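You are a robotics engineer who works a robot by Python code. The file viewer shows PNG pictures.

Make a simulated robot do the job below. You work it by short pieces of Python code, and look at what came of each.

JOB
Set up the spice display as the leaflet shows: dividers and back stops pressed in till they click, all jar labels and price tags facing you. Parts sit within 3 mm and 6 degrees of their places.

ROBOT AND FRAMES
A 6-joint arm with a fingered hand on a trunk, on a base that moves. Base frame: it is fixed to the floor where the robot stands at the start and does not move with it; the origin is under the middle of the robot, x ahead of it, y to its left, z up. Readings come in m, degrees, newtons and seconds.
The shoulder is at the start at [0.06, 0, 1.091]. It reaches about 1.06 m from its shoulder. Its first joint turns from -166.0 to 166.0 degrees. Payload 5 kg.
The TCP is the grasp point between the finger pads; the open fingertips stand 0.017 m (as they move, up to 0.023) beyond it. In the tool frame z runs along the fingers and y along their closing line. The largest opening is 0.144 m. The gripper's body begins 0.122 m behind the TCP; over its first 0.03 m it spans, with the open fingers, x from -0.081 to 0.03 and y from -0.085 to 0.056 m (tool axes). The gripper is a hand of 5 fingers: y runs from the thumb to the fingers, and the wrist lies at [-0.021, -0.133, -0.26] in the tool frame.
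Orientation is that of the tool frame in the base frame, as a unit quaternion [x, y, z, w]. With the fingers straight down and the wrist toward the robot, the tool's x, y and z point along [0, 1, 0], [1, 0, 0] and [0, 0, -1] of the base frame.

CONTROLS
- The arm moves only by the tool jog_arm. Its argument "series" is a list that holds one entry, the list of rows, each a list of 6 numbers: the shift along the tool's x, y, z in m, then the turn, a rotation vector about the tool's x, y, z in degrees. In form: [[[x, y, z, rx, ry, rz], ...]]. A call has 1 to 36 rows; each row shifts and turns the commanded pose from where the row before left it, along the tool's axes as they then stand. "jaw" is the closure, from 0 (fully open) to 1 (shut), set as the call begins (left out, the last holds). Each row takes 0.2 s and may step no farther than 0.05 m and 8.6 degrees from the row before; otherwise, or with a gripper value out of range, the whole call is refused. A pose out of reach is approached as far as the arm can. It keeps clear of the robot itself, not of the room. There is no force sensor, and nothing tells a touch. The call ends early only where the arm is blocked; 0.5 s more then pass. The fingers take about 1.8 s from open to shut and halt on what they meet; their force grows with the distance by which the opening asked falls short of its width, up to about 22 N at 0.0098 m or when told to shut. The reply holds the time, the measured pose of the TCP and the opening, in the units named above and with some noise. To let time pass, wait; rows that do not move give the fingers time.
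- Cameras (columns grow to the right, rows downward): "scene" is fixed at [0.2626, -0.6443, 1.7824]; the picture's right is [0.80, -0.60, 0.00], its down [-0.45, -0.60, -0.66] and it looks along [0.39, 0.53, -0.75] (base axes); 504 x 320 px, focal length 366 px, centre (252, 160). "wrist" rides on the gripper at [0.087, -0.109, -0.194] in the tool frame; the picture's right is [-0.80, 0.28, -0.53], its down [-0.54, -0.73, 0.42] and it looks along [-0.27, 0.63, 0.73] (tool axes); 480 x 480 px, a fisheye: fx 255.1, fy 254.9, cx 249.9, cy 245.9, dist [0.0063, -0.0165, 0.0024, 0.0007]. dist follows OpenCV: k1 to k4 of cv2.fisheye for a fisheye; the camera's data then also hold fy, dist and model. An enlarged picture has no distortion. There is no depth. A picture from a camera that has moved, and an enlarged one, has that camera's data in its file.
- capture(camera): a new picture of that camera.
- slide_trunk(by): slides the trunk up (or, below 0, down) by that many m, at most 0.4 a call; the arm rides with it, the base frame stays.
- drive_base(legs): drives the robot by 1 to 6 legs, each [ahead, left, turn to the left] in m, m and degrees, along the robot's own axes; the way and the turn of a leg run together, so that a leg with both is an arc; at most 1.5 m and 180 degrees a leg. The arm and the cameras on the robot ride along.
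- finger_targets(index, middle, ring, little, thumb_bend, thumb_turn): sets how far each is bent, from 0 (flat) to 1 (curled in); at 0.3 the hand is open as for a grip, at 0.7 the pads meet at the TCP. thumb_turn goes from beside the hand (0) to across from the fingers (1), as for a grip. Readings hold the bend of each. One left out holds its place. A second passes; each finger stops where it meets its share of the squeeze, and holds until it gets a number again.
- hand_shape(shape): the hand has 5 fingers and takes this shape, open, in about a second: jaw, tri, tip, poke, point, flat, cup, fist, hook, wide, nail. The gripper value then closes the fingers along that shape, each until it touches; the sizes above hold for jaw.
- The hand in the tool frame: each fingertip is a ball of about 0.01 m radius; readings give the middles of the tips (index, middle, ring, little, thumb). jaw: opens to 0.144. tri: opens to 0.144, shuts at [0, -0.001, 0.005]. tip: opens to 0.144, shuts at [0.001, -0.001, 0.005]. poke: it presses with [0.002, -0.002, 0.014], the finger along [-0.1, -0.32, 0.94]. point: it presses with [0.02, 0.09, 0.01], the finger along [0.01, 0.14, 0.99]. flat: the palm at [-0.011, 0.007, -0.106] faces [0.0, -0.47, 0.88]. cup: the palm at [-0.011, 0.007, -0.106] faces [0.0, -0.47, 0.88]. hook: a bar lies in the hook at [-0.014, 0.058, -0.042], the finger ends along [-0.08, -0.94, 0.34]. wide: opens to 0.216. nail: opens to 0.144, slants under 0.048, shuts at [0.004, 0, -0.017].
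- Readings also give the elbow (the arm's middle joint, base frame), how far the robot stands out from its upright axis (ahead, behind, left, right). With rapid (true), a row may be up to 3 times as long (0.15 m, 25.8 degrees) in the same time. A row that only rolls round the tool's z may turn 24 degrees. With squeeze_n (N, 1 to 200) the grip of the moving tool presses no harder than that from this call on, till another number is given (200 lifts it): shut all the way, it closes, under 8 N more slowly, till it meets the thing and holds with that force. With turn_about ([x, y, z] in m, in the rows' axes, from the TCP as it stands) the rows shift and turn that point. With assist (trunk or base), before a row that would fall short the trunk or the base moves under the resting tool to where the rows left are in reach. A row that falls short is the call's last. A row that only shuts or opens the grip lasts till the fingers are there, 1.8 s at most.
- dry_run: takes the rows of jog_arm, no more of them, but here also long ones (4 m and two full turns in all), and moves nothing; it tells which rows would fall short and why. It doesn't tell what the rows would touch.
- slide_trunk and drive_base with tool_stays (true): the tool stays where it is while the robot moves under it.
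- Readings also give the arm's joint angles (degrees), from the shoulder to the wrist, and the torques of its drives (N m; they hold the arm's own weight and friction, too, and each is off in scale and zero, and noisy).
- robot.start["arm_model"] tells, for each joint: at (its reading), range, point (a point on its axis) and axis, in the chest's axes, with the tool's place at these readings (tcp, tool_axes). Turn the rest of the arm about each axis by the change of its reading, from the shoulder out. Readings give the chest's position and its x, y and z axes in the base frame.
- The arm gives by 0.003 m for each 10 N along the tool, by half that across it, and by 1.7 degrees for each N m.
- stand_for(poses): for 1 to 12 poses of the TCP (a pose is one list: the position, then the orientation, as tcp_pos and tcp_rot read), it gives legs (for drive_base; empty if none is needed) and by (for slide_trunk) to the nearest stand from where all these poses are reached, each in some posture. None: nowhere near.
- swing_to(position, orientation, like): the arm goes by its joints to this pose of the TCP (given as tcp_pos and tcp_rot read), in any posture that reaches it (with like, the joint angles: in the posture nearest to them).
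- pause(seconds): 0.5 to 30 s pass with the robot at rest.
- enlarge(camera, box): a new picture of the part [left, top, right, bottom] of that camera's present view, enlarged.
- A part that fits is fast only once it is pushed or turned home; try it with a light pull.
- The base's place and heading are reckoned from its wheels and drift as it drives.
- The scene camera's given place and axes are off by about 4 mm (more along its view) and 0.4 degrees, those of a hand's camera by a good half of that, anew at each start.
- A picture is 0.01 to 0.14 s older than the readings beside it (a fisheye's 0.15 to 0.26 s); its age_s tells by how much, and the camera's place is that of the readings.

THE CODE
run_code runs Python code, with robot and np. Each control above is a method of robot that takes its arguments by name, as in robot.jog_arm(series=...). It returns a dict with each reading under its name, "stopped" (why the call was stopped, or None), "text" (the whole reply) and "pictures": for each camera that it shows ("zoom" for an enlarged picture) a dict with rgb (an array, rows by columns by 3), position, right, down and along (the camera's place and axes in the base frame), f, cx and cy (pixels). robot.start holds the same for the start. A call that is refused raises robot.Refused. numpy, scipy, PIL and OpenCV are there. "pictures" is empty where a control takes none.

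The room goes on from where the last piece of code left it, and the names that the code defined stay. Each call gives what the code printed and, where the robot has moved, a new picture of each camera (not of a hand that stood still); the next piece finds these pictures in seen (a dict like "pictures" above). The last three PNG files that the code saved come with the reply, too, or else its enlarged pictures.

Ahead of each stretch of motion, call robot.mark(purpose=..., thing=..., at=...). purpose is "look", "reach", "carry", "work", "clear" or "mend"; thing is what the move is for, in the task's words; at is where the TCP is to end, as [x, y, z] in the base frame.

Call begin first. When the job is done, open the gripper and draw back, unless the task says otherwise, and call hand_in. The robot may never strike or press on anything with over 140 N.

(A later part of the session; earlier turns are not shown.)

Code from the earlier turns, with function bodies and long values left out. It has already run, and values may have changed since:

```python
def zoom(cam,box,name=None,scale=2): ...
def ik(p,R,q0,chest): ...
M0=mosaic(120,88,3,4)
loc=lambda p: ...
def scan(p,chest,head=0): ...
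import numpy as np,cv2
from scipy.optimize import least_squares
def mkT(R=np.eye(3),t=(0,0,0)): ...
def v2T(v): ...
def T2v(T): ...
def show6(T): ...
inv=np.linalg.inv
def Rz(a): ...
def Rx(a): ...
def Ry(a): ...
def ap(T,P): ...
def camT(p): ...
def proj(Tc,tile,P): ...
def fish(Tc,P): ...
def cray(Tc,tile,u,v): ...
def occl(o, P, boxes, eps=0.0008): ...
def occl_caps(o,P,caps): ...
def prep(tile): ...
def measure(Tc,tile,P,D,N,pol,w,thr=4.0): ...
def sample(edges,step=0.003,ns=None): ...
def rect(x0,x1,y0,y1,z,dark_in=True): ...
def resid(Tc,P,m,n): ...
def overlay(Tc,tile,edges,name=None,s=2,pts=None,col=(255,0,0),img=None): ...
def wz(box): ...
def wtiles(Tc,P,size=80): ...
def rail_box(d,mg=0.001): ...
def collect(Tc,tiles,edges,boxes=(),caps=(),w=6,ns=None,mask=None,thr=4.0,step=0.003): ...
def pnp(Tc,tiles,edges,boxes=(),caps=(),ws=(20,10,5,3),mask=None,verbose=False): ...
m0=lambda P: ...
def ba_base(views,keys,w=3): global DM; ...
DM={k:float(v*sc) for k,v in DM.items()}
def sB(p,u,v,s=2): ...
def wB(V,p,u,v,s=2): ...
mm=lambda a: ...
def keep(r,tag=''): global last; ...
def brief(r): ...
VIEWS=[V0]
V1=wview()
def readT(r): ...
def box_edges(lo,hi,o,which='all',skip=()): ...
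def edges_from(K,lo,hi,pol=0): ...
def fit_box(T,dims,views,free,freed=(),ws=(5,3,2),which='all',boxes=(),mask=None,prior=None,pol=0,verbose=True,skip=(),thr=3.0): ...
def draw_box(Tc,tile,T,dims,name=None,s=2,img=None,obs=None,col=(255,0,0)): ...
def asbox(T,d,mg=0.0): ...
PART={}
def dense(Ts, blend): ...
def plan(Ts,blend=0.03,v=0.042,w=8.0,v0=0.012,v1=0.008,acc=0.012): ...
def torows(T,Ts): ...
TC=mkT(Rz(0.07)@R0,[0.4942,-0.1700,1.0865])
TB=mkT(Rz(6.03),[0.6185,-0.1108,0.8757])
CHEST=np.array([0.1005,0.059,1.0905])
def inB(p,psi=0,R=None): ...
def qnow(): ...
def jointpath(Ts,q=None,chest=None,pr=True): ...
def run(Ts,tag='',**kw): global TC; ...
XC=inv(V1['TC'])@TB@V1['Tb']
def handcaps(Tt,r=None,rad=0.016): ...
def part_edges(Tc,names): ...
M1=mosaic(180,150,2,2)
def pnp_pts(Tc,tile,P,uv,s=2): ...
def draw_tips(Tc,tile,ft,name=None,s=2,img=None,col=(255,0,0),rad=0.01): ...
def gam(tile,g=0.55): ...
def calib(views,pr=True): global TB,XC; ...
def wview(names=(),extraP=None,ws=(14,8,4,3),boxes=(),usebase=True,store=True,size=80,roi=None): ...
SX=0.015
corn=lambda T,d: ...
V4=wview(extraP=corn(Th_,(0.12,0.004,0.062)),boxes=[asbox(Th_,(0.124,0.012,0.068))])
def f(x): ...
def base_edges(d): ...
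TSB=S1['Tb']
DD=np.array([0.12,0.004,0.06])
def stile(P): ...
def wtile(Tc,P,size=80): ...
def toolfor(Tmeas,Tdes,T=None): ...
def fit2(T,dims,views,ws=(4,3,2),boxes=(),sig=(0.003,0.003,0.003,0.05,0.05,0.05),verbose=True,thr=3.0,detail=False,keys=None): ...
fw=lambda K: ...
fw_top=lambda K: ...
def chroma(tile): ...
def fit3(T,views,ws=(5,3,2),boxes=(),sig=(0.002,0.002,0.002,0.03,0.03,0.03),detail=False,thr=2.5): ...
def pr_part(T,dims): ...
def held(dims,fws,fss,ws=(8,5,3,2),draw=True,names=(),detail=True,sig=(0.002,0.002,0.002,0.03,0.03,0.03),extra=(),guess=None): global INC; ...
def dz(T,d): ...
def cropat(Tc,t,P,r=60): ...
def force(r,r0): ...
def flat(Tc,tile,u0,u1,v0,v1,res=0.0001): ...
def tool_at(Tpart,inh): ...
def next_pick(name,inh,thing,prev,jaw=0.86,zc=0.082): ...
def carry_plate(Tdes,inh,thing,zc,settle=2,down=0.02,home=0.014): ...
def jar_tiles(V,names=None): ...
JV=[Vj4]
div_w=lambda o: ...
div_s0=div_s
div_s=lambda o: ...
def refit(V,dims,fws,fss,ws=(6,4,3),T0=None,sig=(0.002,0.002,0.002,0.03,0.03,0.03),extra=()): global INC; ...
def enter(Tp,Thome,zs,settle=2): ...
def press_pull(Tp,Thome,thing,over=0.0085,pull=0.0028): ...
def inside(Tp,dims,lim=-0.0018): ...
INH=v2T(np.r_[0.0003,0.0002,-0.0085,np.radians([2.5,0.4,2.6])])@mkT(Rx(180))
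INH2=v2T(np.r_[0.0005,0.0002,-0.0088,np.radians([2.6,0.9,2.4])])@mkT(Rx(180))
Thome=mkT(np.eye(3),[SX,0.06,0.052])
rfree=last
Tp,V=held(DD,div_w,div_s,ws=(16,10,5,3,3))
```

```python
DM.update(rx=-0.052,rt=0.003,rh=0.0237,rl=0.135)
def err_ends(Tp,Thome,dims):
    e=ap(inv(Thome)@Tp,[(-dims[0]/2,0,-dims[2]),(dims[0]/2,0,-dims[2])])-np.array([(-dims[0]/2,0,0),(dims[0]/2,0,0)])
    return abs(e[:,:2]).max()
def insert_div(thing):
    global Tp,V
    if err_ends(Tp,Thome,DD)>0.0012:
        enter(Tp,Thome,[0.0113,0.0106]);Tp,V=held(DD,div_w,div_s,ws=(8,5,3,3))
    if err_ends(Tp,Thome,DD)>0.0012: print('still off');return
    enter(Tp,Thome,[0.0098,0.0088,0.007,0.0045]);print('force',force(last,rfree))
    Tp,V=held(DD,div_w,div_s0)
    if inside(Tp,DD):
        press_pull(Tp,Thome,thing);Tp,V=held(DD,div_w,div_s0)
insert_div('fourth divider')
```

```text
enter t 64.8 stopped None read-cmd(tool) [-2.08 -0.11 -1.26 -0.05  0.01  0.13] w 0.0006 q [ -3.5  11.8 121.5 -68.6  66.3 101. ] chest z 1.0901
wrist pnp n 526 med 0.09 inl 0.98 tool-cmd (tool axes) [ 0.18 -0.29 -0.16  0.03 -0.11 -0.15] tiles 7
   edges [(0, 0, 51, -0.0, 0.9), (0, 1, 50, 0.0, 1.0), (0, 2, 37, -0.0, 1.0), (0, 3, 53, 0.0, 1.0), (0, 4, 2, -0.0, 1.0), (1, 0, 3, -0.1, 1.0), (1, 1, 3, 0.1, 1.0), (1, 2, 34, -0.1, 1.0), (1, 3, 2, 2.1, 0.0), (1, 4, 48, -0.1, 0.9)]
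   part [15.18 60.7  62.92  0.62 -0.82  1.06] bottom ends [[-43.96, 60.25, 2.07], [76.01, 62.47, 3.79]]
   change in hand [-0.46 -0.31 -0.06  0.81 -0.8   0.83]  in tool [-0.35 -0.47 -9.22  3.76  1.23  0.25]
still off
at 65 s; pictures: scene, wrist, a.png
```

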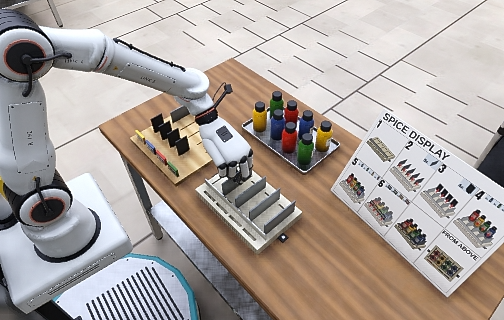

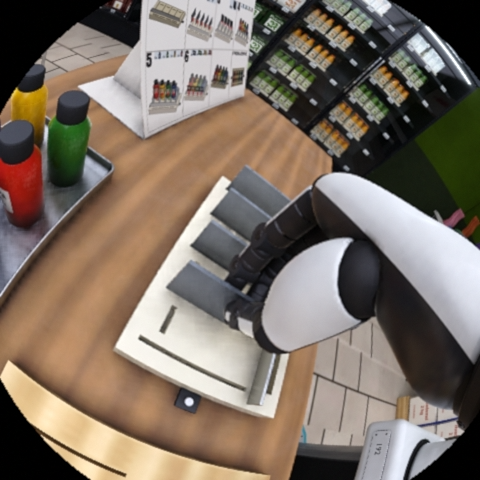

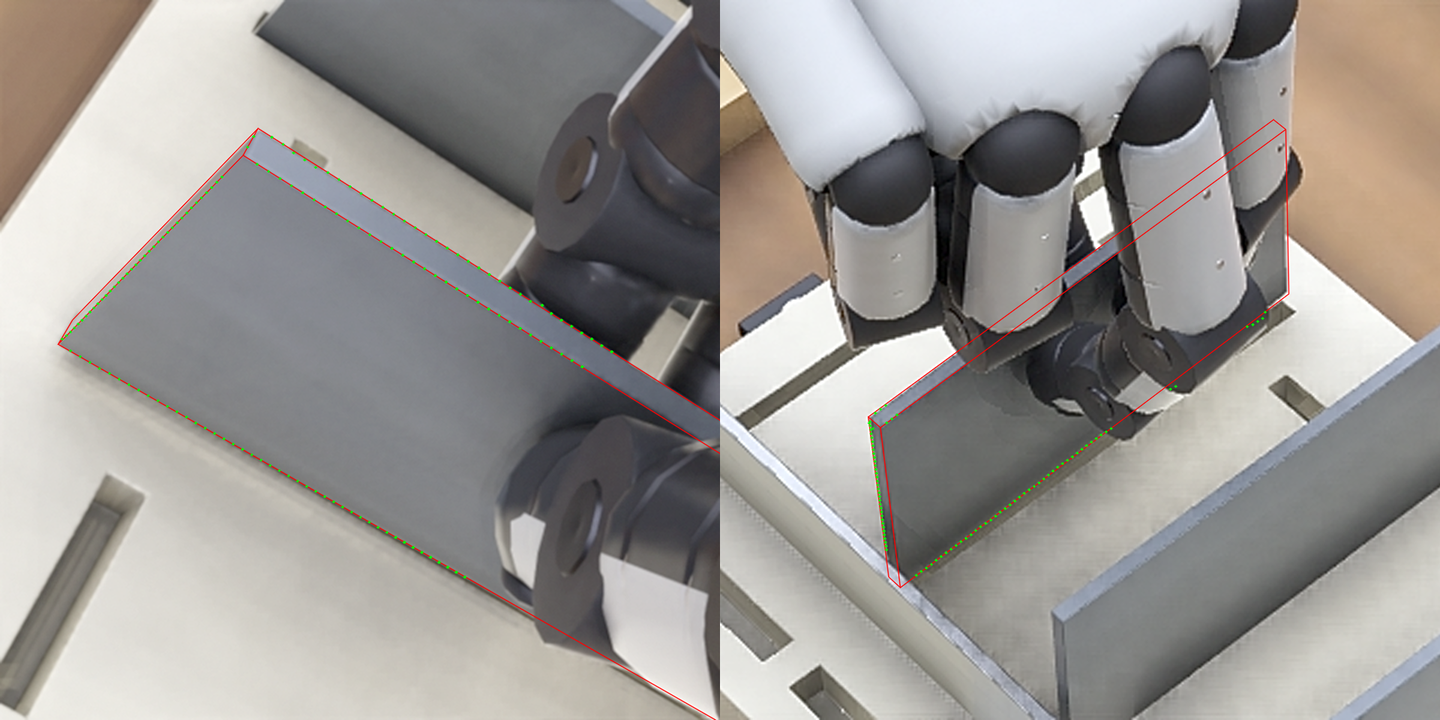

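```python
print(last['fingertips'])
def insert_div(thing):
    global Tp,V
    if err_ends(Tp,Thome,DD)>0.0012:
        enter(Tp,Thome,[0.0104]);Tp,V=held(DD,div_w,div_s,ws=(8,5,3,3))
    if err_ends(Tp,Thome,DD)>0.0012: print('still off');return
    enter(Tp,Thome,[0.0096,0.0088,0.007,0.0045]);print('force',force(last,rfree))
    Tp,V=held(DD,div_w,div_s0)
    if inside(Tp,DD):
        press_pull(Tp,Thome,thing);Tp,V=held(DD,div_w,div_s0)
insert_div('fourth divider')
```

```text
[[0.0134, 0.0068, 0.0049], [-0.0133, 0.0074, 0.0054], [-0.0362, -0.0055, -0.0932], [-0.0517, -0.0081, -0.1], [0.0001, -0.0115, 0.0031]]
enter t 65.5 stopped None read-cmd(tool) [-1.22  1.7  -0.94 -0.09  0.03 -0.11] w 0.0006 q [ -3.8  12.7 120.7 -69.2  68.2 101. ] chest z 1.0901
wrist pnp n 523 med 0.11 inl 0.98 tool-cmd (tool axes) [-0.17  0.27  0.17 -0.07 -0.01 -0.2 ] tiles 7
   edges [(0, 0, 51, -0.0, 1.0), (0, 1, 50, -0.0, 1.0), (0, 2, 37, 0.0, 1.0), (0, 3, 54, -0.0, 1.0), (0, 4, 2, -0.1, 1.0), (1, 0, 3, -0.3, 1.0), (1, 1, 4, 0.1, 1.0), (1, 2, 32, -0.1, 1.0), (1, 3, 2, 2.8, 0.0), (1, 4, 56, -0.1, 0.9)]
   part [14.63 59.51 62.29 -0.01 -0.13  0.13] bottom ends [[-45.23, 59.35, 2.15], [74.76, 59.63, 2.42]]
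   change in hand [-0.    0.08  0.17  0.08 -0.04  0.08]  in tool [-0.36 -0.53 -9.39  3.84  1.27  0.17]
enter t 67.0 stopped None read-cmd(tool) [ 0.14  1.33 -0.48 -0.1   0.15  0.22] w 0.0006 q [ -4.   13.6 120.5 -69.2  68.2 101.9] chest z 1.0901
force [ 0.  -0.  -0.7]
wrist pnp n 571 med 0.12 inl 0.98 tool-cmd (tool axes) [ 0.46 -0.02 -0.11 -0.06 -0.01  0.13] tiles 8
   edges [(0, 0, 52, 0.0, 0.9), (0, 1, 50, 0.0, 1.0), (0, 2, 35, 0.1, 1.0), (0, 4, 2, -0.1, 1.0), (1, 0, 3, -0.1, 1.0), (1, 1, 3, 0.1, 1.0), (1, 2, 30, 0.0, 1.0), (1, 3, 2, 1.1, 0.5)]
   part [15.69 60.2  56.51 -0.13  0.24 -0.31] bottom ends [[-44.56, 60.39, -3.24], [75.44, 59.74, -3.73]]
   change in hand [ 0.05 -0.12 -0.23 -0.13  0.26  0.02]  in tool [-0.3  -0.43 -9.16  3.71  1.01  0.15]
press t 68.1 stopped None read-cmd(tool) [-1.55  2.2  -8.82 -0.22  0.37  0.46] w 0.0009 q [ -4.   14.3 120.7 -69.6  67.3 103.3] chest z 1.09
   force [  0.8   0.  -17.2]
pull t 69.3 stopped None read-cmd(tool) [-0.71  1.61  2.55 -0.19 -0.21  0.44] w 0.0004 q [ -3.9  14.1 120.5 -69.3  67.9 102.1] chest z 1.0905
   force [-1.5 -1.3  7. ]
wrist pnp n 564 med 0.1 inl 0.98 tool-cmd (tool axes) [ 0.12 -0.09  2.33 -0.09 -0.09  0.16] tiles 8
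   edges [(0, 0, 52, -0.0, 0.9), (0, 1, 50, 0.0, 1.0), (0, 2, 32, 0.1, 1.0), (0, 4, 2, -0.1, 1.0), (1, 0, 3, -0.1, 1.0), (1, 1, 3, 0.2, 1.0), (1, 2, 26, -0.0, 1.0), (1, 3, 2, 0.6, 0.5)]
   part [14.97 59.97 52.16 -0.24  0.13 -0.14] bottom ends [[-45.17, 59.86, -7.7], [74.83, 59.57, -7.98]]
   change in hand [ 0.01 -0.05 -0.21 -0.08 -0.18  0.2 ]  in tool [-0.29 -0.4  -8.94  3.63  1.2  -0.05]
at 69 s; pictures: scene, wrist, a.png
```

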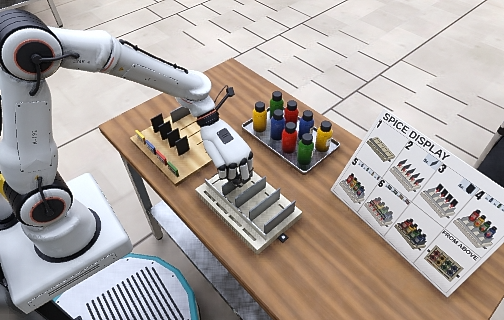

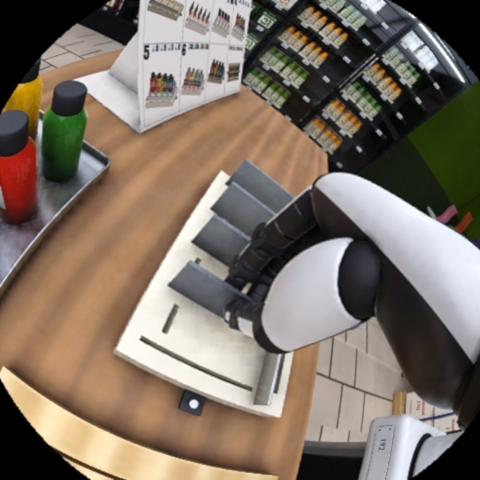

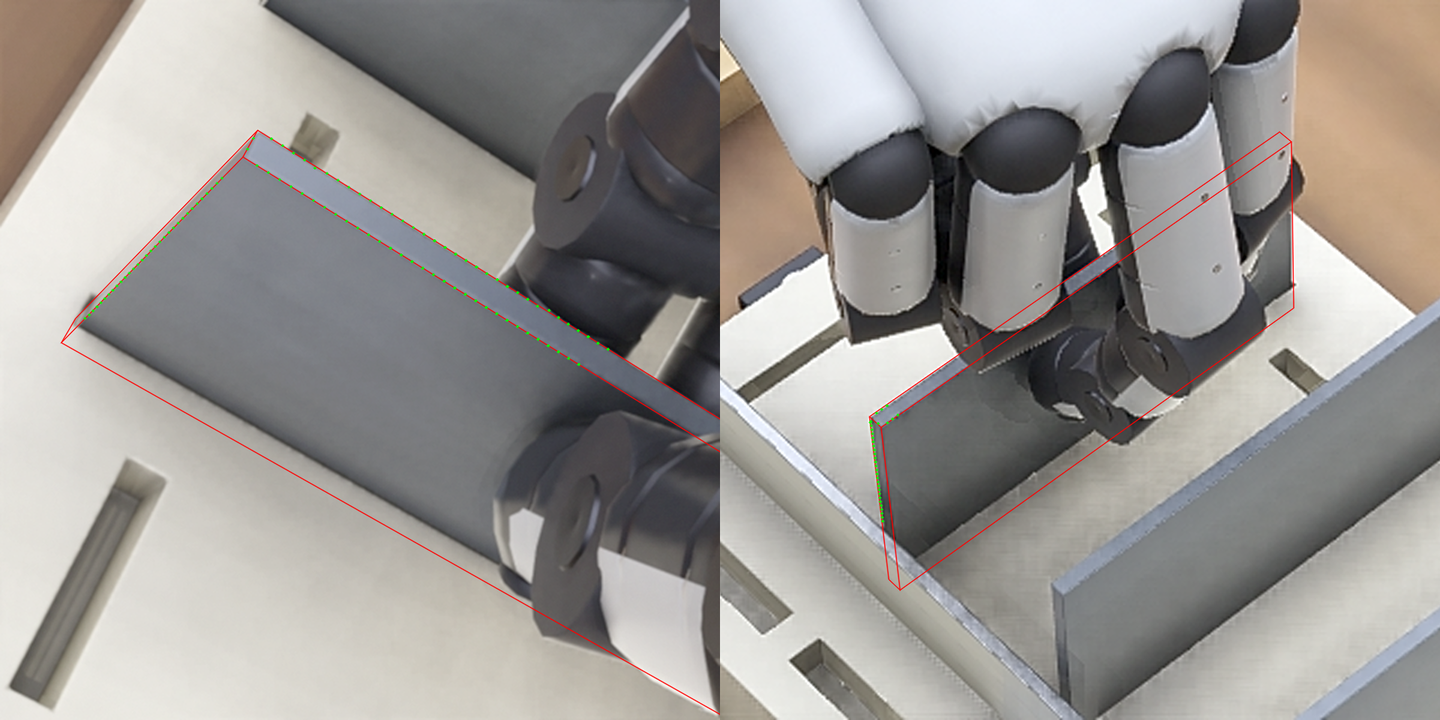

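```python
PART['D2']=[Thome.copy(),DD.copy()]
def part_edges(Tc,names):
    E=[]
    for n in names:
        if n=='rail':
            x0,x1,h,l=-0.0535,-0.0505,0.0237,0.135
            E+=[((x0,-l,h),(x0,l,h),(-1,0,0),0),((x1,-l,h),(x1,l,h),(1,0,0),0)];continue
        T,d=PART[n];lo,hi=(-d[0]/2,-d[1]/2,-d[2]),(d[0]/2,d[1]/2,0)
        K=box_edges(lo,hi,(inv(T)@Tc)[:3,3],'all',[(0,0,0),(0,1,0),(1,0,0),(1,1,0)])
        if n[0] in 'dD': K=[k for k in K if k[0]==0]
        for a,b,nn,p in edges_from(K,lo,hi): E.append((ap(T,a),ap(T,b),T[:3,:3]@nn,p))
    return E
INH=v2T(np.r_[0.0,-0.0002,-0.0087,np.radians([2.9,0.5,1.8])])@mkT(Rx(180))
INH2=v2T(np.r_[0.0001,-0.0003,-0.009,np.radians([3.1,0.8,1.2])])@mkT(Rx(180))
next_pick('d1',INH,'fifth divider','fourth divider',zc=0.092)
run([TC],'close',jaw=1.0);print(last['fingertips'])
del PART['d1']
Thome=mkT(np.eye(3),[SX,0.12,0.052])
Ts=carry_plate(mkT(t=(0,0,0.012))@Thome,INH2,'fifth divider',0.118,down=0.03)
INC=inv(XC)@INH2;rfree=last
NAMES=['D2','D3','D4','D5','rail']
Tp,V=held(DD,div_w,div_s,ws=(16,10,5,3,3),names=NAMES)
```

```text
rows 17 end [-42.  42.  79. -64. 103. 102.] max step [5. 4. 6. 1. 4. 3.] min|j5| 68.0 elbow 78.0 120.0 err 0.0
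open t 70.8 stopped None read-cmd(tool) [-0.31  0.79 -2.52 -0.2  -0.09  0.33] w 0.0212 q [ -4.   13.9 120.4 -69.2  68.2 101.9] chest z 1.0907
reach d1 t 74.7 stopped None read-cmd(tool) [-0.41  0.9  -1.31 -0.08 -0.09 -0.03] w 0.0212 q [-41.5  41.2  79.9 -64.1 102.7 102.1] chest z 1.092
close t 76.4 stopped None read-cmd(tool) [-0.31  0.93 -1.51 -0.08 -0.09 -0.03] w 0.0 q [-41.5  41.2  80.  -64.1 102.7 102.2] chest z 1.092
[[0.0122, 0.0093, 0.006], [-0.0131, 0.0085, 0.0063], [-0.0349, -0.0093, -0.0872], [-0.0509, -0.0101, -0.0948], [-0.0003, -0.0104, 0.004]]
rows 16 end [-11.  13. 120. -67.  72. 103.] max step [4. 5. 7. 2. 5. 3.] min|j5| 72.0 elbow 77.0 120.0 err 0.0
carry t 80.1 stopped None read-cmd(tool) [-0.9   1.14 -0.92 -0.1  -0.04  0.18] w 0.0 q [-11.2  12.2 120.8 -66.9  72.4 102.5] chest z 1.0904
wrist pnp n 569 med 0.13 inl 0.98 tool-cmd (tool axes) [ 0.12  0.24  0.31 -0.05 -0.23  0.06] tiles 7
   edges [(0, 0, 51, 0.0, 1.0), (0, 1, 53, -0.0, 1.0), (0, 2, 37, 0.0, 1.0), (0, 3, 53, 0.0, 1.0), (0, 4, 2, -0.0, 1.0), (1, 0, 2, 0.1, 1.0), (1, 1, 3, 0.0, 1.0), (1, 2, 34, 0.1, 1.0), (1, 3, 2, -0.1, 1.0), (1, 4, 78, 0.0, 0.9)]
   part [ 15.39 118.6   64.43   1.38   1.55  -0.85] bottom ends [[-46.19, 120.93, 6.09], [73.75, 119.19, 2.84]]
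   change in hand [ 0.23 -1.15  0.73  1.44  1.32 -0.77]  in tool [ 0.29  0.89 -9.67  4.56 -0.53  1.92]
at 80 s; pictures: scene, wrist, a.png
```

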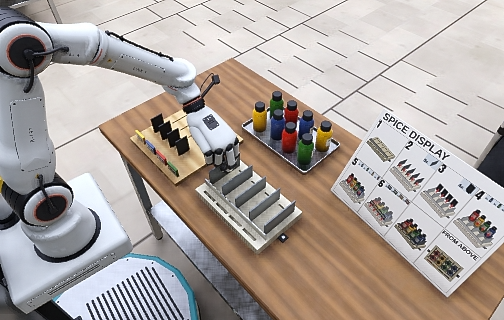

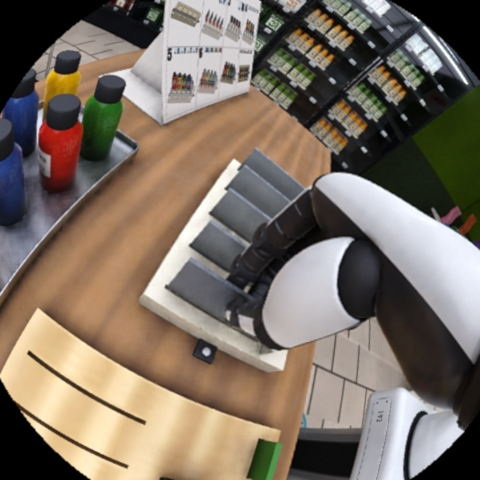

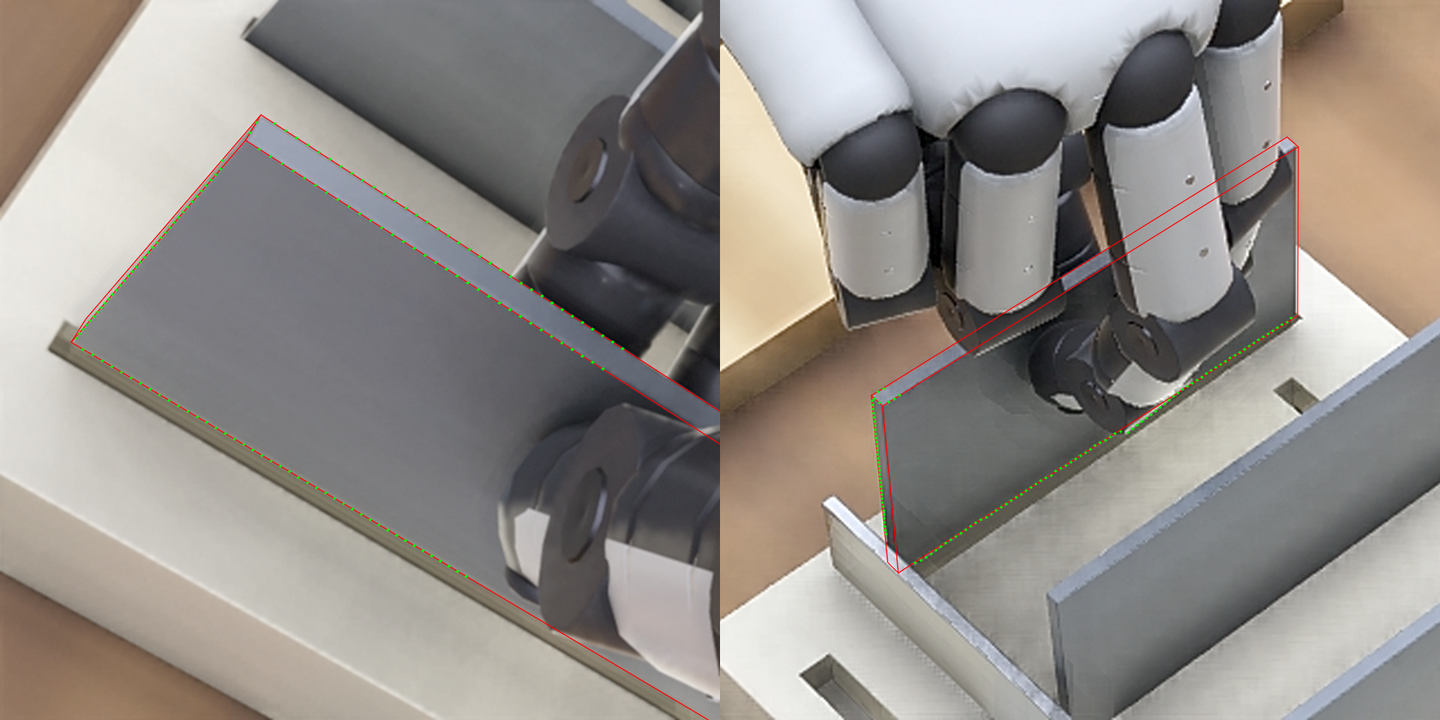

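```python
def insert_div(thing):
    global Tp,V
    if err_ends(Tp,Thome,DD)>0.001:
        enter(Tp,Thome,[0.0106]);Tp,V=held(DD,div_w,div_s,ws=(8,5,3,3),names=NAMES)
    if err_ends(Tp,Thome,DD)>0.0012: print('still off');return
    enter(Tp,Thome,[0.0096,0.0088,0.007,0.0045]);print('force',force(last,rfree))
    Tp,V=held(DD,div_w,div_s0,names=NAMES)
    if inside(Tp,DD):
        press_pull(Tp,Thome,thing);Tp,V=held(DD,div_w,div_s0,names=NAMES)
insert_div('fifth divider')
```

```text
enter t 80.8 stopped None read-cmd(tool) [-0.53  2.01 -1.6   0.09 -0.15  0.05] w 0.0 q [-12.2  11.6 122.5 -69.1  71.2 105.8] chest z 1.0904
wrist pnp n 475 med 0.12 inl 0.99 tool-cmd (tool axes) [-0.04  0.37 -0.22 -0.06 -0.2  -0.14] tiles 6
   edges [(0, 0, 52, -0.1, 1.0), (0, 1, 51, -0.0, 1.0), (0, 2, 37, -0.1, 1.0), (0, 3, 52, -0.0, 1.0), (0, 4, 2, 0.1, 1.0), (1, 0, 2, -0.1, 1.0), (1, 1, 3, -0.0, 1.0), (1, 2, 33, -0.1, 1.0), (1, 3, 2, -0.1, 1.0), (1, 4, 78, -0.0, 1.0)]
   part [ 14.69 120.1   63.34  -0.11  -0.36   0.82] bottom ends [[-44.92, 119.13, 2.96], [75.06, 120.86, 3.72]]
   change in hand [-0.14  0.19  0.2  -0.1  -0.34  0.62]  in tool [ 0.16  0.72 -9.88  4.46 -0.16  1.32]
enter t 82.1 stopped None read-cmd(tool) [-2.67  1.88 -1.46  0.12 -0.22  0.27] w 0.0 q [-12.   12.9 121.8 -68.5  71.4 106.2] chest z 1.0904
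force [-1.   1.1  2.7]
wrist pnp n 500 med 0.15 inl 0.98 tool-cmd (tool axes) [ 0.08  0.52 -0.12  0.17 -0.37  0.07] tiles 6
   edges [(0, 0, 52, -0.0, 1.0), (0, 1, 52, -0.0, 1.0), (0, 2, 35, 0.0, 1.0), (0, 4, 2, -0.1, 1.0), (1, 0, 2, -0.1, 1.0), (1, 1, 3, -0.0, 1.0), (1, 2, 29, 0.0, 1.0), (1, 3, 2, -0.2, 1.0)]
   part [ 15.07 119.88  56.28   0.21   0.04  -0.08] bottom ends [[-44.98, 120.17, -3.67], [75.02, 120.01, -3.77]]
   change in hand [-0.09  0.07 -0.14 -0.03 -0.12  0.15]  in tool [ 0.08  0.63 -9.75  4.43 -0.04  1.18]
press t 83.4 stopped None read-cmd(tool) [-0.51  1.12 -8.31  0.09  0.12  0.29] w 0.0 q [-12.1  13.6 122.  -68.8  70.6 107.5] chest z 1.0915
   force [  0.3   1.5 -15.3]
pull t 84.5 stopped None read-cmd(tool) [-1.58 -0.37  1.4   0.23 -0.32  0.03] w 0.0 q [-12.1  13.3 122.  -68.6  71.  106.7] chest z 1.0909
   force [-3.2  1.2  5.7]
wrist pnp n 328 med 0.15 inl 0.9 tool-cmd (tool axes) [ 0.4  -1.66 -3.55  0.9  -0.46  0.02] tiles 6
   edges [(0, 0, 36, 0.2, 1.0), (0, 1, 47, -0.1, 1.0), (0, 2, 33, 0.1, 1.0), (0, 4, 2, 0.0, 1.0), (1, 0, 5, -0.2, 1.0), (1, 1, 7, -0.0, 1.0), (1, 2, 26, 0.2, 1.0), (1, 3, 2, -0.0, 1.0)]
   part [ 14.67 118.91  53.29  -0.03   0.31  -0.17] bottom ends [[-45.65, 119.06, -6.39], [74.34, 118.69, -7.04]]
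   change in hand [-0.61 -3.42 -4.71 -0.96  0.16 -0.15]  in tool [-0.6   3.67 -4.79  3.47 -0.22  1.32]
at 85 s; pictures: scene, wrist, a.png
```

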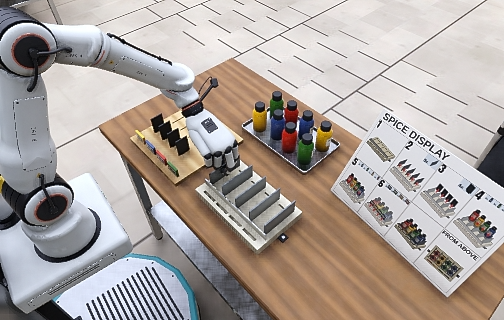

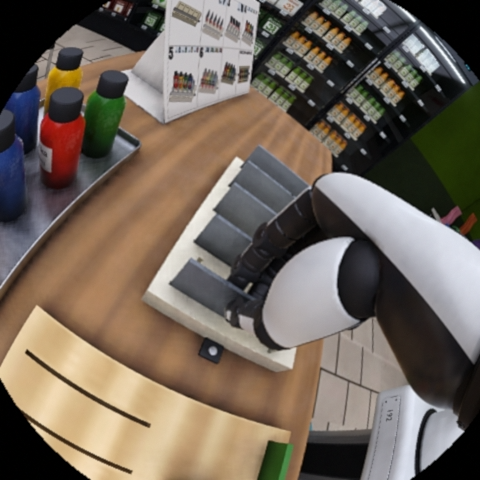

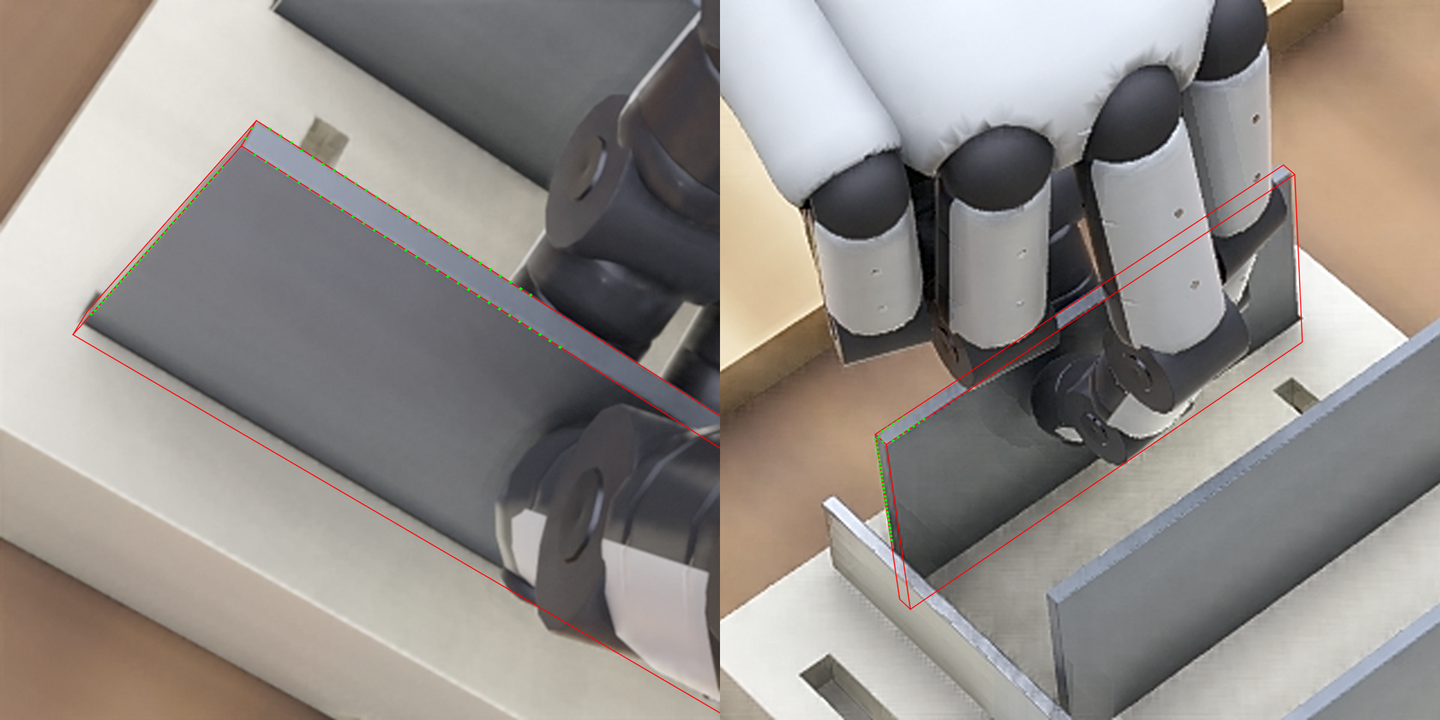

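```python
VIEWS.pop()
Tb=inv(TB)@TC@mkT(t=(0.0002,0,0.0022))@XC
Tb,o=pnp(Tb,V['tiles'],base_edges(DM)+part_edges(Tb,NAMES),[rail_box(DM)]+V['boxes'],V['caps'],ws=(6,4,3),verbose=True)
V['Tb']=Tb;V['Tt']=Tb@inv(XC);print(show6(inv(TC)@TB@V['Tt']))
Tp=refit(V,DD,div_w,div_s0,T0=Thome)
```

```text
6 487 0.157 0.89
4 492 0.164 0.97
3 495 0.162 0.97
[ 0.13  0.02  2.56  0.17 -0.42  0.01]
   edges [(0, 0, 52, -0.0, 1.0), (0, 1, 52, 0.0, 1.0), (0, 2, 32, 0.0, 1.0), (0, 4, 2, -0.1, 1.0), (1, 0, 2, -0.1, 1.0), (1, 1, 3, -0.0, 1.0), (1, 2, 26, -0.0, 1.0), (1, 3, 2, -0.4, 1.0)]
   part [ 15.08 120.05  52.05   0.08   0.1    0.02] bottom ends [[-45.03, 120.11, -7.84], [74.97, 120.15, -8.06]]
   in tool [ 0.05  0.81 -9.7   4.31 -0.05  1.14]
at 85 s; pictures: a.png
```

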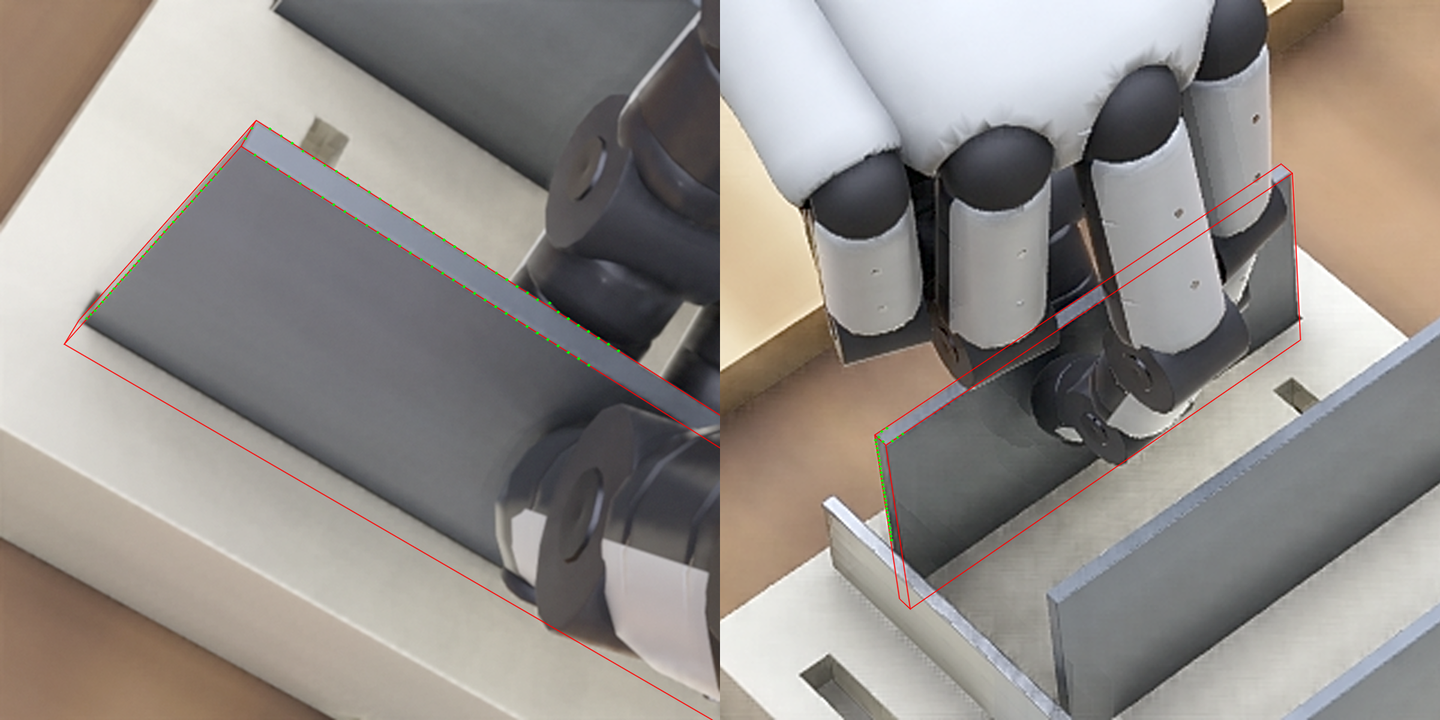

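```python
PART['D1']=[Thome.copy(),DD.copy()];NAMES=['D1','D2','D3','D4','D5','rail']
INB=v2T(np.r_[0.0,0.0002,-0.0075,np.radians([3.0,0.4,1.8])])@mkT(Rx(180))
LANE=[0.09,0.03,-0.03,-0.09];BX=0.0585
for n,ly in zip(['b4','b3','b2','b1'],[-0.09,-0.03,0.03,0.09]):
    Tk=tool_at(PART[n][0],INB);q,e=ik(Tk[:3,3],Tk[:3,:3],qnow(),CHEST)
    for a in (90,-90):
        Tg_=tool_at(mkT(Rz(a),[BX,ly,0.08]),INB)
        Ts=plan([Tk,dz(Tk,0.10),dz(Tg_,0.075),Tg_],blend=[(0.035,0.05),(0.04,0.02)])
        print(n,a,q.round(0),end=' ');jointpath(Ts,q)
# look at the stops' shape
Sb=zoom('scene',[140,105,200,160],'a.png',3)
```

```text
b4 90 [-35.  16. 118. -62.  86. 112.] rows 19 end [ 37.  18. 110.  45.  39. -97.] max step [ 9.  5.  6. 30. 12. 39.] min|j5| 23.0 elbow 108.0 131.0 err 0.0
b4 -90 [-35.  16. 118. -62.  86. 112.] rows 19 end [ 18.  53.  53. -73. 142.  98.] max step [ 5.  6.  9.  7. 10.  7.] min|j5| 86.0 elbow 50.0 118.0 err 0.0
b3 90 [-40.  19. 113. -60.  90. 112.] rows 19 end [ 32.  12. 118.  48.  34. -94.] max step [ 9.  5.  5. 28. 12. 38.] min|j5| 22.0 elbow 110.0 132.0 err 0.0
b3 -90 [-40.  19. 113. -60.  90. 112.] rows 19 end [ 14.  48.  62. -66. 138. 107.] max step [5. 5. 7. 4. 7. 5.] min|j5| 90.0 elbow 59.0 113.0 err 0.0
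b2 90 [-45.  23. 107. -60.  95. 113.] rows 19 end [ 25.   8. 124.  51.  28. -89.] max step [ 9.  5.  6. 30. 12. 40.] min|j5| 22.0 elbow 104.0 132.0 err 0.0
b2 -90 [-45.  23. 107. -60.  95. 113.] rows 19 end [  9.  45.  68. -61. 135. 114.] max step [5. 4. 6. 4. 6. 5.] min|j5| 95.0 elbow 64.0 107.0 err 0.0
b1 90 [-49.  28. 100. -59.  99. 112.] rows 19 end [ 18.   4. 129.  52.  22. -82.] max step [ 9.  6.  6. 27. 12. 37.] min|j5| 22.0 elbow 97.0 132.0 err 0.0
b1 -90 [-49.  28. 100. -59.  99. 112.] rows 19 end [  4.  43.  71. -56. 133. 120.] max step [5. 3. 4. 4. 6. 5.] min|j5| 99.0 elbow 68.0 100.0 err 0.0
at 85 s; pictures: a.png
```

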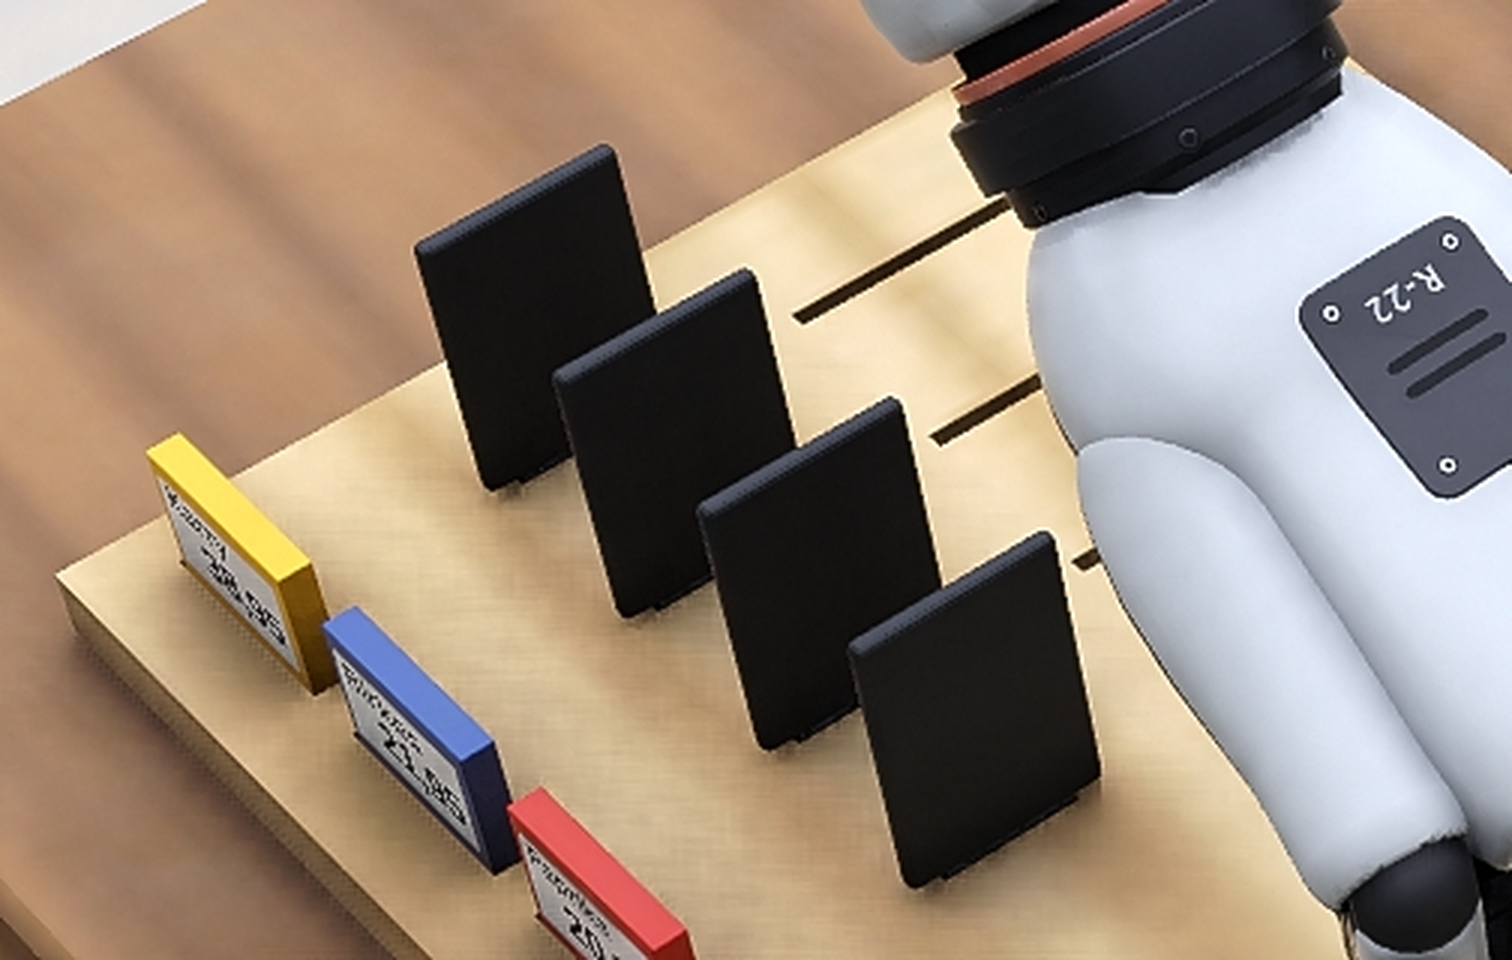

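```python
Ts=next_pick('b4',INB,'first back stop','fifth divider',zc=0.098)
print(np.array([mm((inv(TB)@T)[:3,3]) for T in Ts]))
Tg_=tool_at(mkT(Rz(-90),[BX,-0.09,0.082]),INB)
Ts=plan([TC,dz(TC,0.10),dz(Tg_,0.072),Tg_,dz(Tg_,-0.025)],blend=[(0.035,0.05),(0.04,0.02),0.001])
print(robot.dry_run(series=[torows(TC,Ts)])['text'])
zoom('wrist',[170,230,340,400],'b.png');
```

```text
rows 11 end [-35.  16. 118. -62.  86. 112.] max step [5. 2. 1. 1. 4. 3.] min|j5| 71.0 elbow 116.0 122.0 err 0.0
open t 86.2 stopped None read-cmd(tool) [-1.47  1.51 -1.76  0.23 -0.21  0.04] w 0.0196 q [-12.1  13.  122.  -68.6  71.2 106.5] chest z 1.0898
reach b4 t 88.8 stopped None read-cmd(tool) [-0.13 -0.27 -0.93  0.02 -0.2   0.32] w 0.0196 q [-34.8  15.5 117.8 -61.5  85.9 111.8] chest z 1.0909
[[ 14.9 120.4  55.9]
 [ 14.9 120.4  74.9]
 [ 12.2 134.   94.4]
 [  5.5 168.3  98. ]
 [ -2.2 208.3  98. ]
 [ -9.2 244.3  98. ]
 [-15.1 274.4  96.2]
 [-19.3 296.3  85.9]
 [-20.  299.6  67.4]
 [-20.  299.6  53.9]
 [-20.  299.6  46.1]]
every row is in reach
fingertips at the last pose, as now bent (base frame): [[0.674, -0.217, 0.915], [0.67, -0.192, 0.914], [0.702, -0.166, 0.997], [0.702, -0.15, 1.006], [0.713, -0.199, 0.913]]
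at 89 s; pictures: scene, wrist, b.png
```

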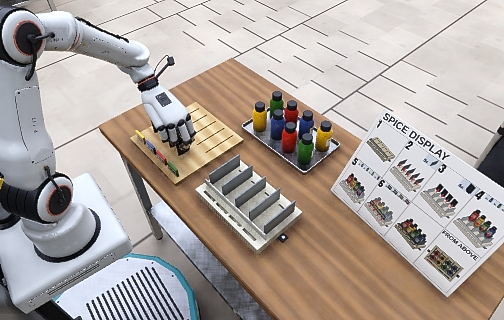

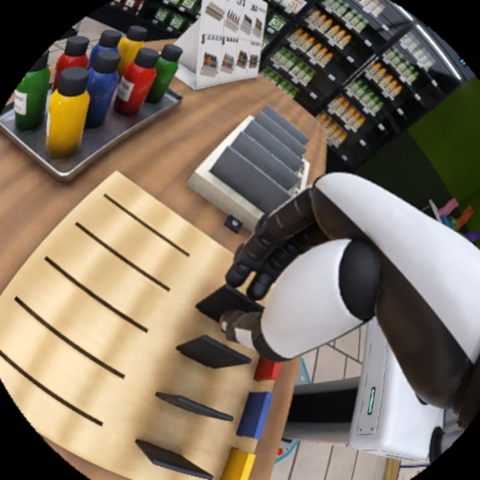

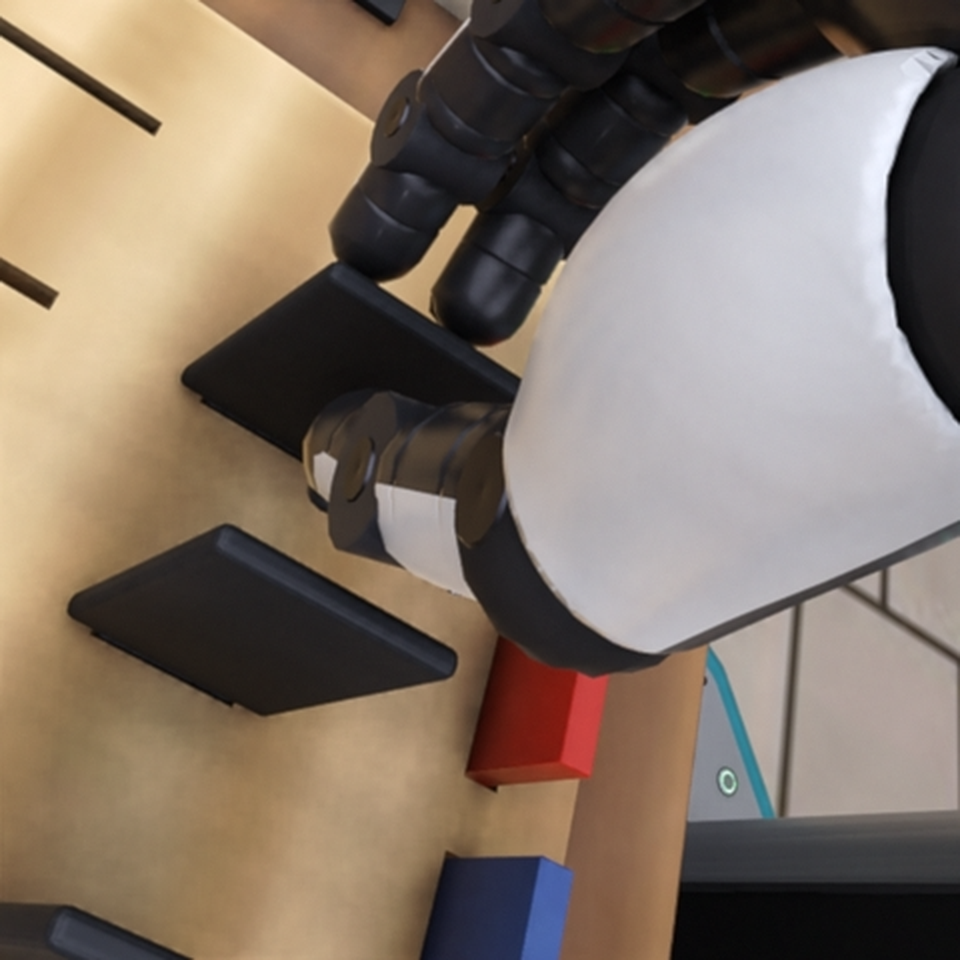

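```python
run([TC],'close',jaw=1.0);print(last['fingertips'])
pe0=part_edges
def part_edges(Tc,names):
    E=[]
    for n in names:
        if n=='hold':
            for i in range(5): y=0.2497+0.05*i;E+=rect(0.0947-.0605,0.0947+.0605,y-.0025,y+.0025,-0.0139)
        else: E+=pe0(Tc,[n])
    return E
del PART['b4']
Vb=wview(['hold','D1','D2','D3'],store=False,ws=(8,5,3));jar_tiles(Vb);JV.append(Vb)
def sil(o,a,b,r,inward):
    """silhouette line of a rod of radius r about a-b, on the side away from inward"""
    a=np.array(a,float);b=np.array(b,float);d=b-a;n=np.cross(d,(a+b)/2-o);n/=np.linalg.norm(n)
    if n@np.array(inward)>0: n=-n
    return (a+r*n,b+r*n,-n)
SP=dict(W=0.044,t=0.005,r=0.002,Hb=0.065,Wt=0.030,Ht=0.010,rt=0.0)
def stop_edges(o,p=None,bias=0.0,tab=True,body=True):
    p=SP if p is None else p;E=[]
    def rb(W,t,z0,z1,r,which):
        x=W/2-r;y=t/2-r;zt=z0-r;zb=z1+r
        for k in which:
            if k in 'LR':
                s=1 if k=='R' else -1;inw=(-s,0,0);a,b=(s*x,0,zt),(s*x,0,zb)
            else:
                z=zt if k=='T' else zb;inw=(0,0,-1 if k=='T' else 1);a,b=(-x,0,z),(x,0,z)
            n=sil(o,a,b,0,inw)[2];sy=np.array([0,-np.sign(n[1])*y,0])
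            if k=='S':
                for s in(1,-1): E.append(sil(o,sy+(s*p['Wt']/2+s*0.001,0,zb),sy+(s*x,0,zb),r,inw)+(1,bias,1))
            else: E.append(sil(o,sy+a,sy+b,r,inw)+(1,bias,1))
    if body: rb(p['W'],p['t'],0,-p['Hb'],p['r'],'TLRS')
    if tab: rb(p['Wt'],p['t'],-p['Hb']-0.002+p['rt'],-p['Hb']-p['Ht'],p['rt'],'LRB')
    return E
def fit_shape(Ts,viewsets,keys,ws=(5,3,2),tab=False,boxes=()):
    global SP
    for w in ws:
        obs=[]
        for j,(T,views) in enumerate(zip(Ts,viewsets)):
            for Tc,tiles,caps,bx in views:
                Tl=inv(T)@Tc;E=stop_edges(Tl[:3,3],tab=tab)
                o=collect(Tl,tiles,[e[:4] for e in E],[(inv(T)@b[0],b[1],b[2]) for b in bx],[(ap(inv(T),a),ap(inv(T),b),r) for a,b,r in caps],w,step=0.0015);o.update(j=j,Tc=Tc);obs.append(o)
        def f(x):
            p={**SP,**{k:SP[k]+x[i] for i,k in enumerate(keys)}};r=[]
            for o in obs:
                Tl=inv(Ts[o['j']]@v2T(x[len(keys)+6*o['j']:][:6]))@o['Tc']
                P=sample([e[:4] for e in stop_edges(Tl[:3,3],p,tab=tab)],ns=o['ns'])[0];r.append(resid(Tl,P[o['i']],o['m'],o['n'])*o['f']+0.2)
            return np.concatenate(r+[x*30])
        s=least_squares(f,np.zeros(len(keys)+6*len(Ts)),loss='cauchy',f_scale=max(0.6,w/4),x_scale=1e-3)
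        SP={**SP,**{k:float(SP[k]+s.x[i]) for i,k in enumerate(keys)}};Ts=[T@v2T(s.x[len(keys)+6*j:][:6]) for j,T in enumerate(Ts)]
    print(np.median(abs(s.fun)),(abs(s.fun)<1).mean(),{k:round(v*1000,2) for k,v in SP.items()},[show6(T) for T in Ts]);return Ts
vs=[];Tl_=[]
for n in ('b3','b2'):
    t=wtile(Vb['Tb'],corn(*PART[n]));oth=[asbox(*PART[k],0.002) for k in PART if k!=n]+[asbox(mkT(t=(-0.02,0.3,0.054)),(0.045,0.005,0.068),0.002)]
    vs.append([(Vb['Tb'],[t],Vb['caps'],oth),(TSB,[M0],(),oth),(V1['Tb'],V1['htiles'],(),oth)]);Tl_.append(PART[n][0])
Tl_=fit_shape(Tl_,vs,['W','r','Hb'])
Tl=inv(Tl_[0])@Vb['Tb'];overlay(Tl,gam(vs[0][0][1][0]),stop_edges(Tl[:3,3]),'a.png');
```

```text
close t 90.1 stopped None read-cmd(tool) [-0.35 -0.1  -0.92  0.02 -0.2   0.32] w 0.0002 q [-34.7  15.4 117.8 -61.5  85.8 111.7] chest z 1.0908
[[0.0117, 0.01, 0.0053], [-0.012, 0.0089, 0.0057], [-0.0348, -0.0089, -0.081], [-0.0513, -0.0115, -0.0909], [0.0002, -0.0113, 0.0048]]
wrist pnp n 1948 med 0.25 inl 0.78 tool-cmd (tool axes) [-0.18  0.01  0.12 -0.05 -0.21  0.25] tiles 15
0.21750465674464042 0.9163179916317992 {'W': 44.55, 't': 5.0, 'r': 0.52, 'Hb': 65.48, 'Wt': 30.0, 'Ht': 10.0, 'rt': 0.0} [array([-19.64, 349.98,  53.56,  -1.75,   1.48,  -0.25]), array([-20.02, 399.65,  53.7 ,  -0.2 ,   0.47,   0.29])]
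at 90 s; pictures: scene, wrist, a.png
```

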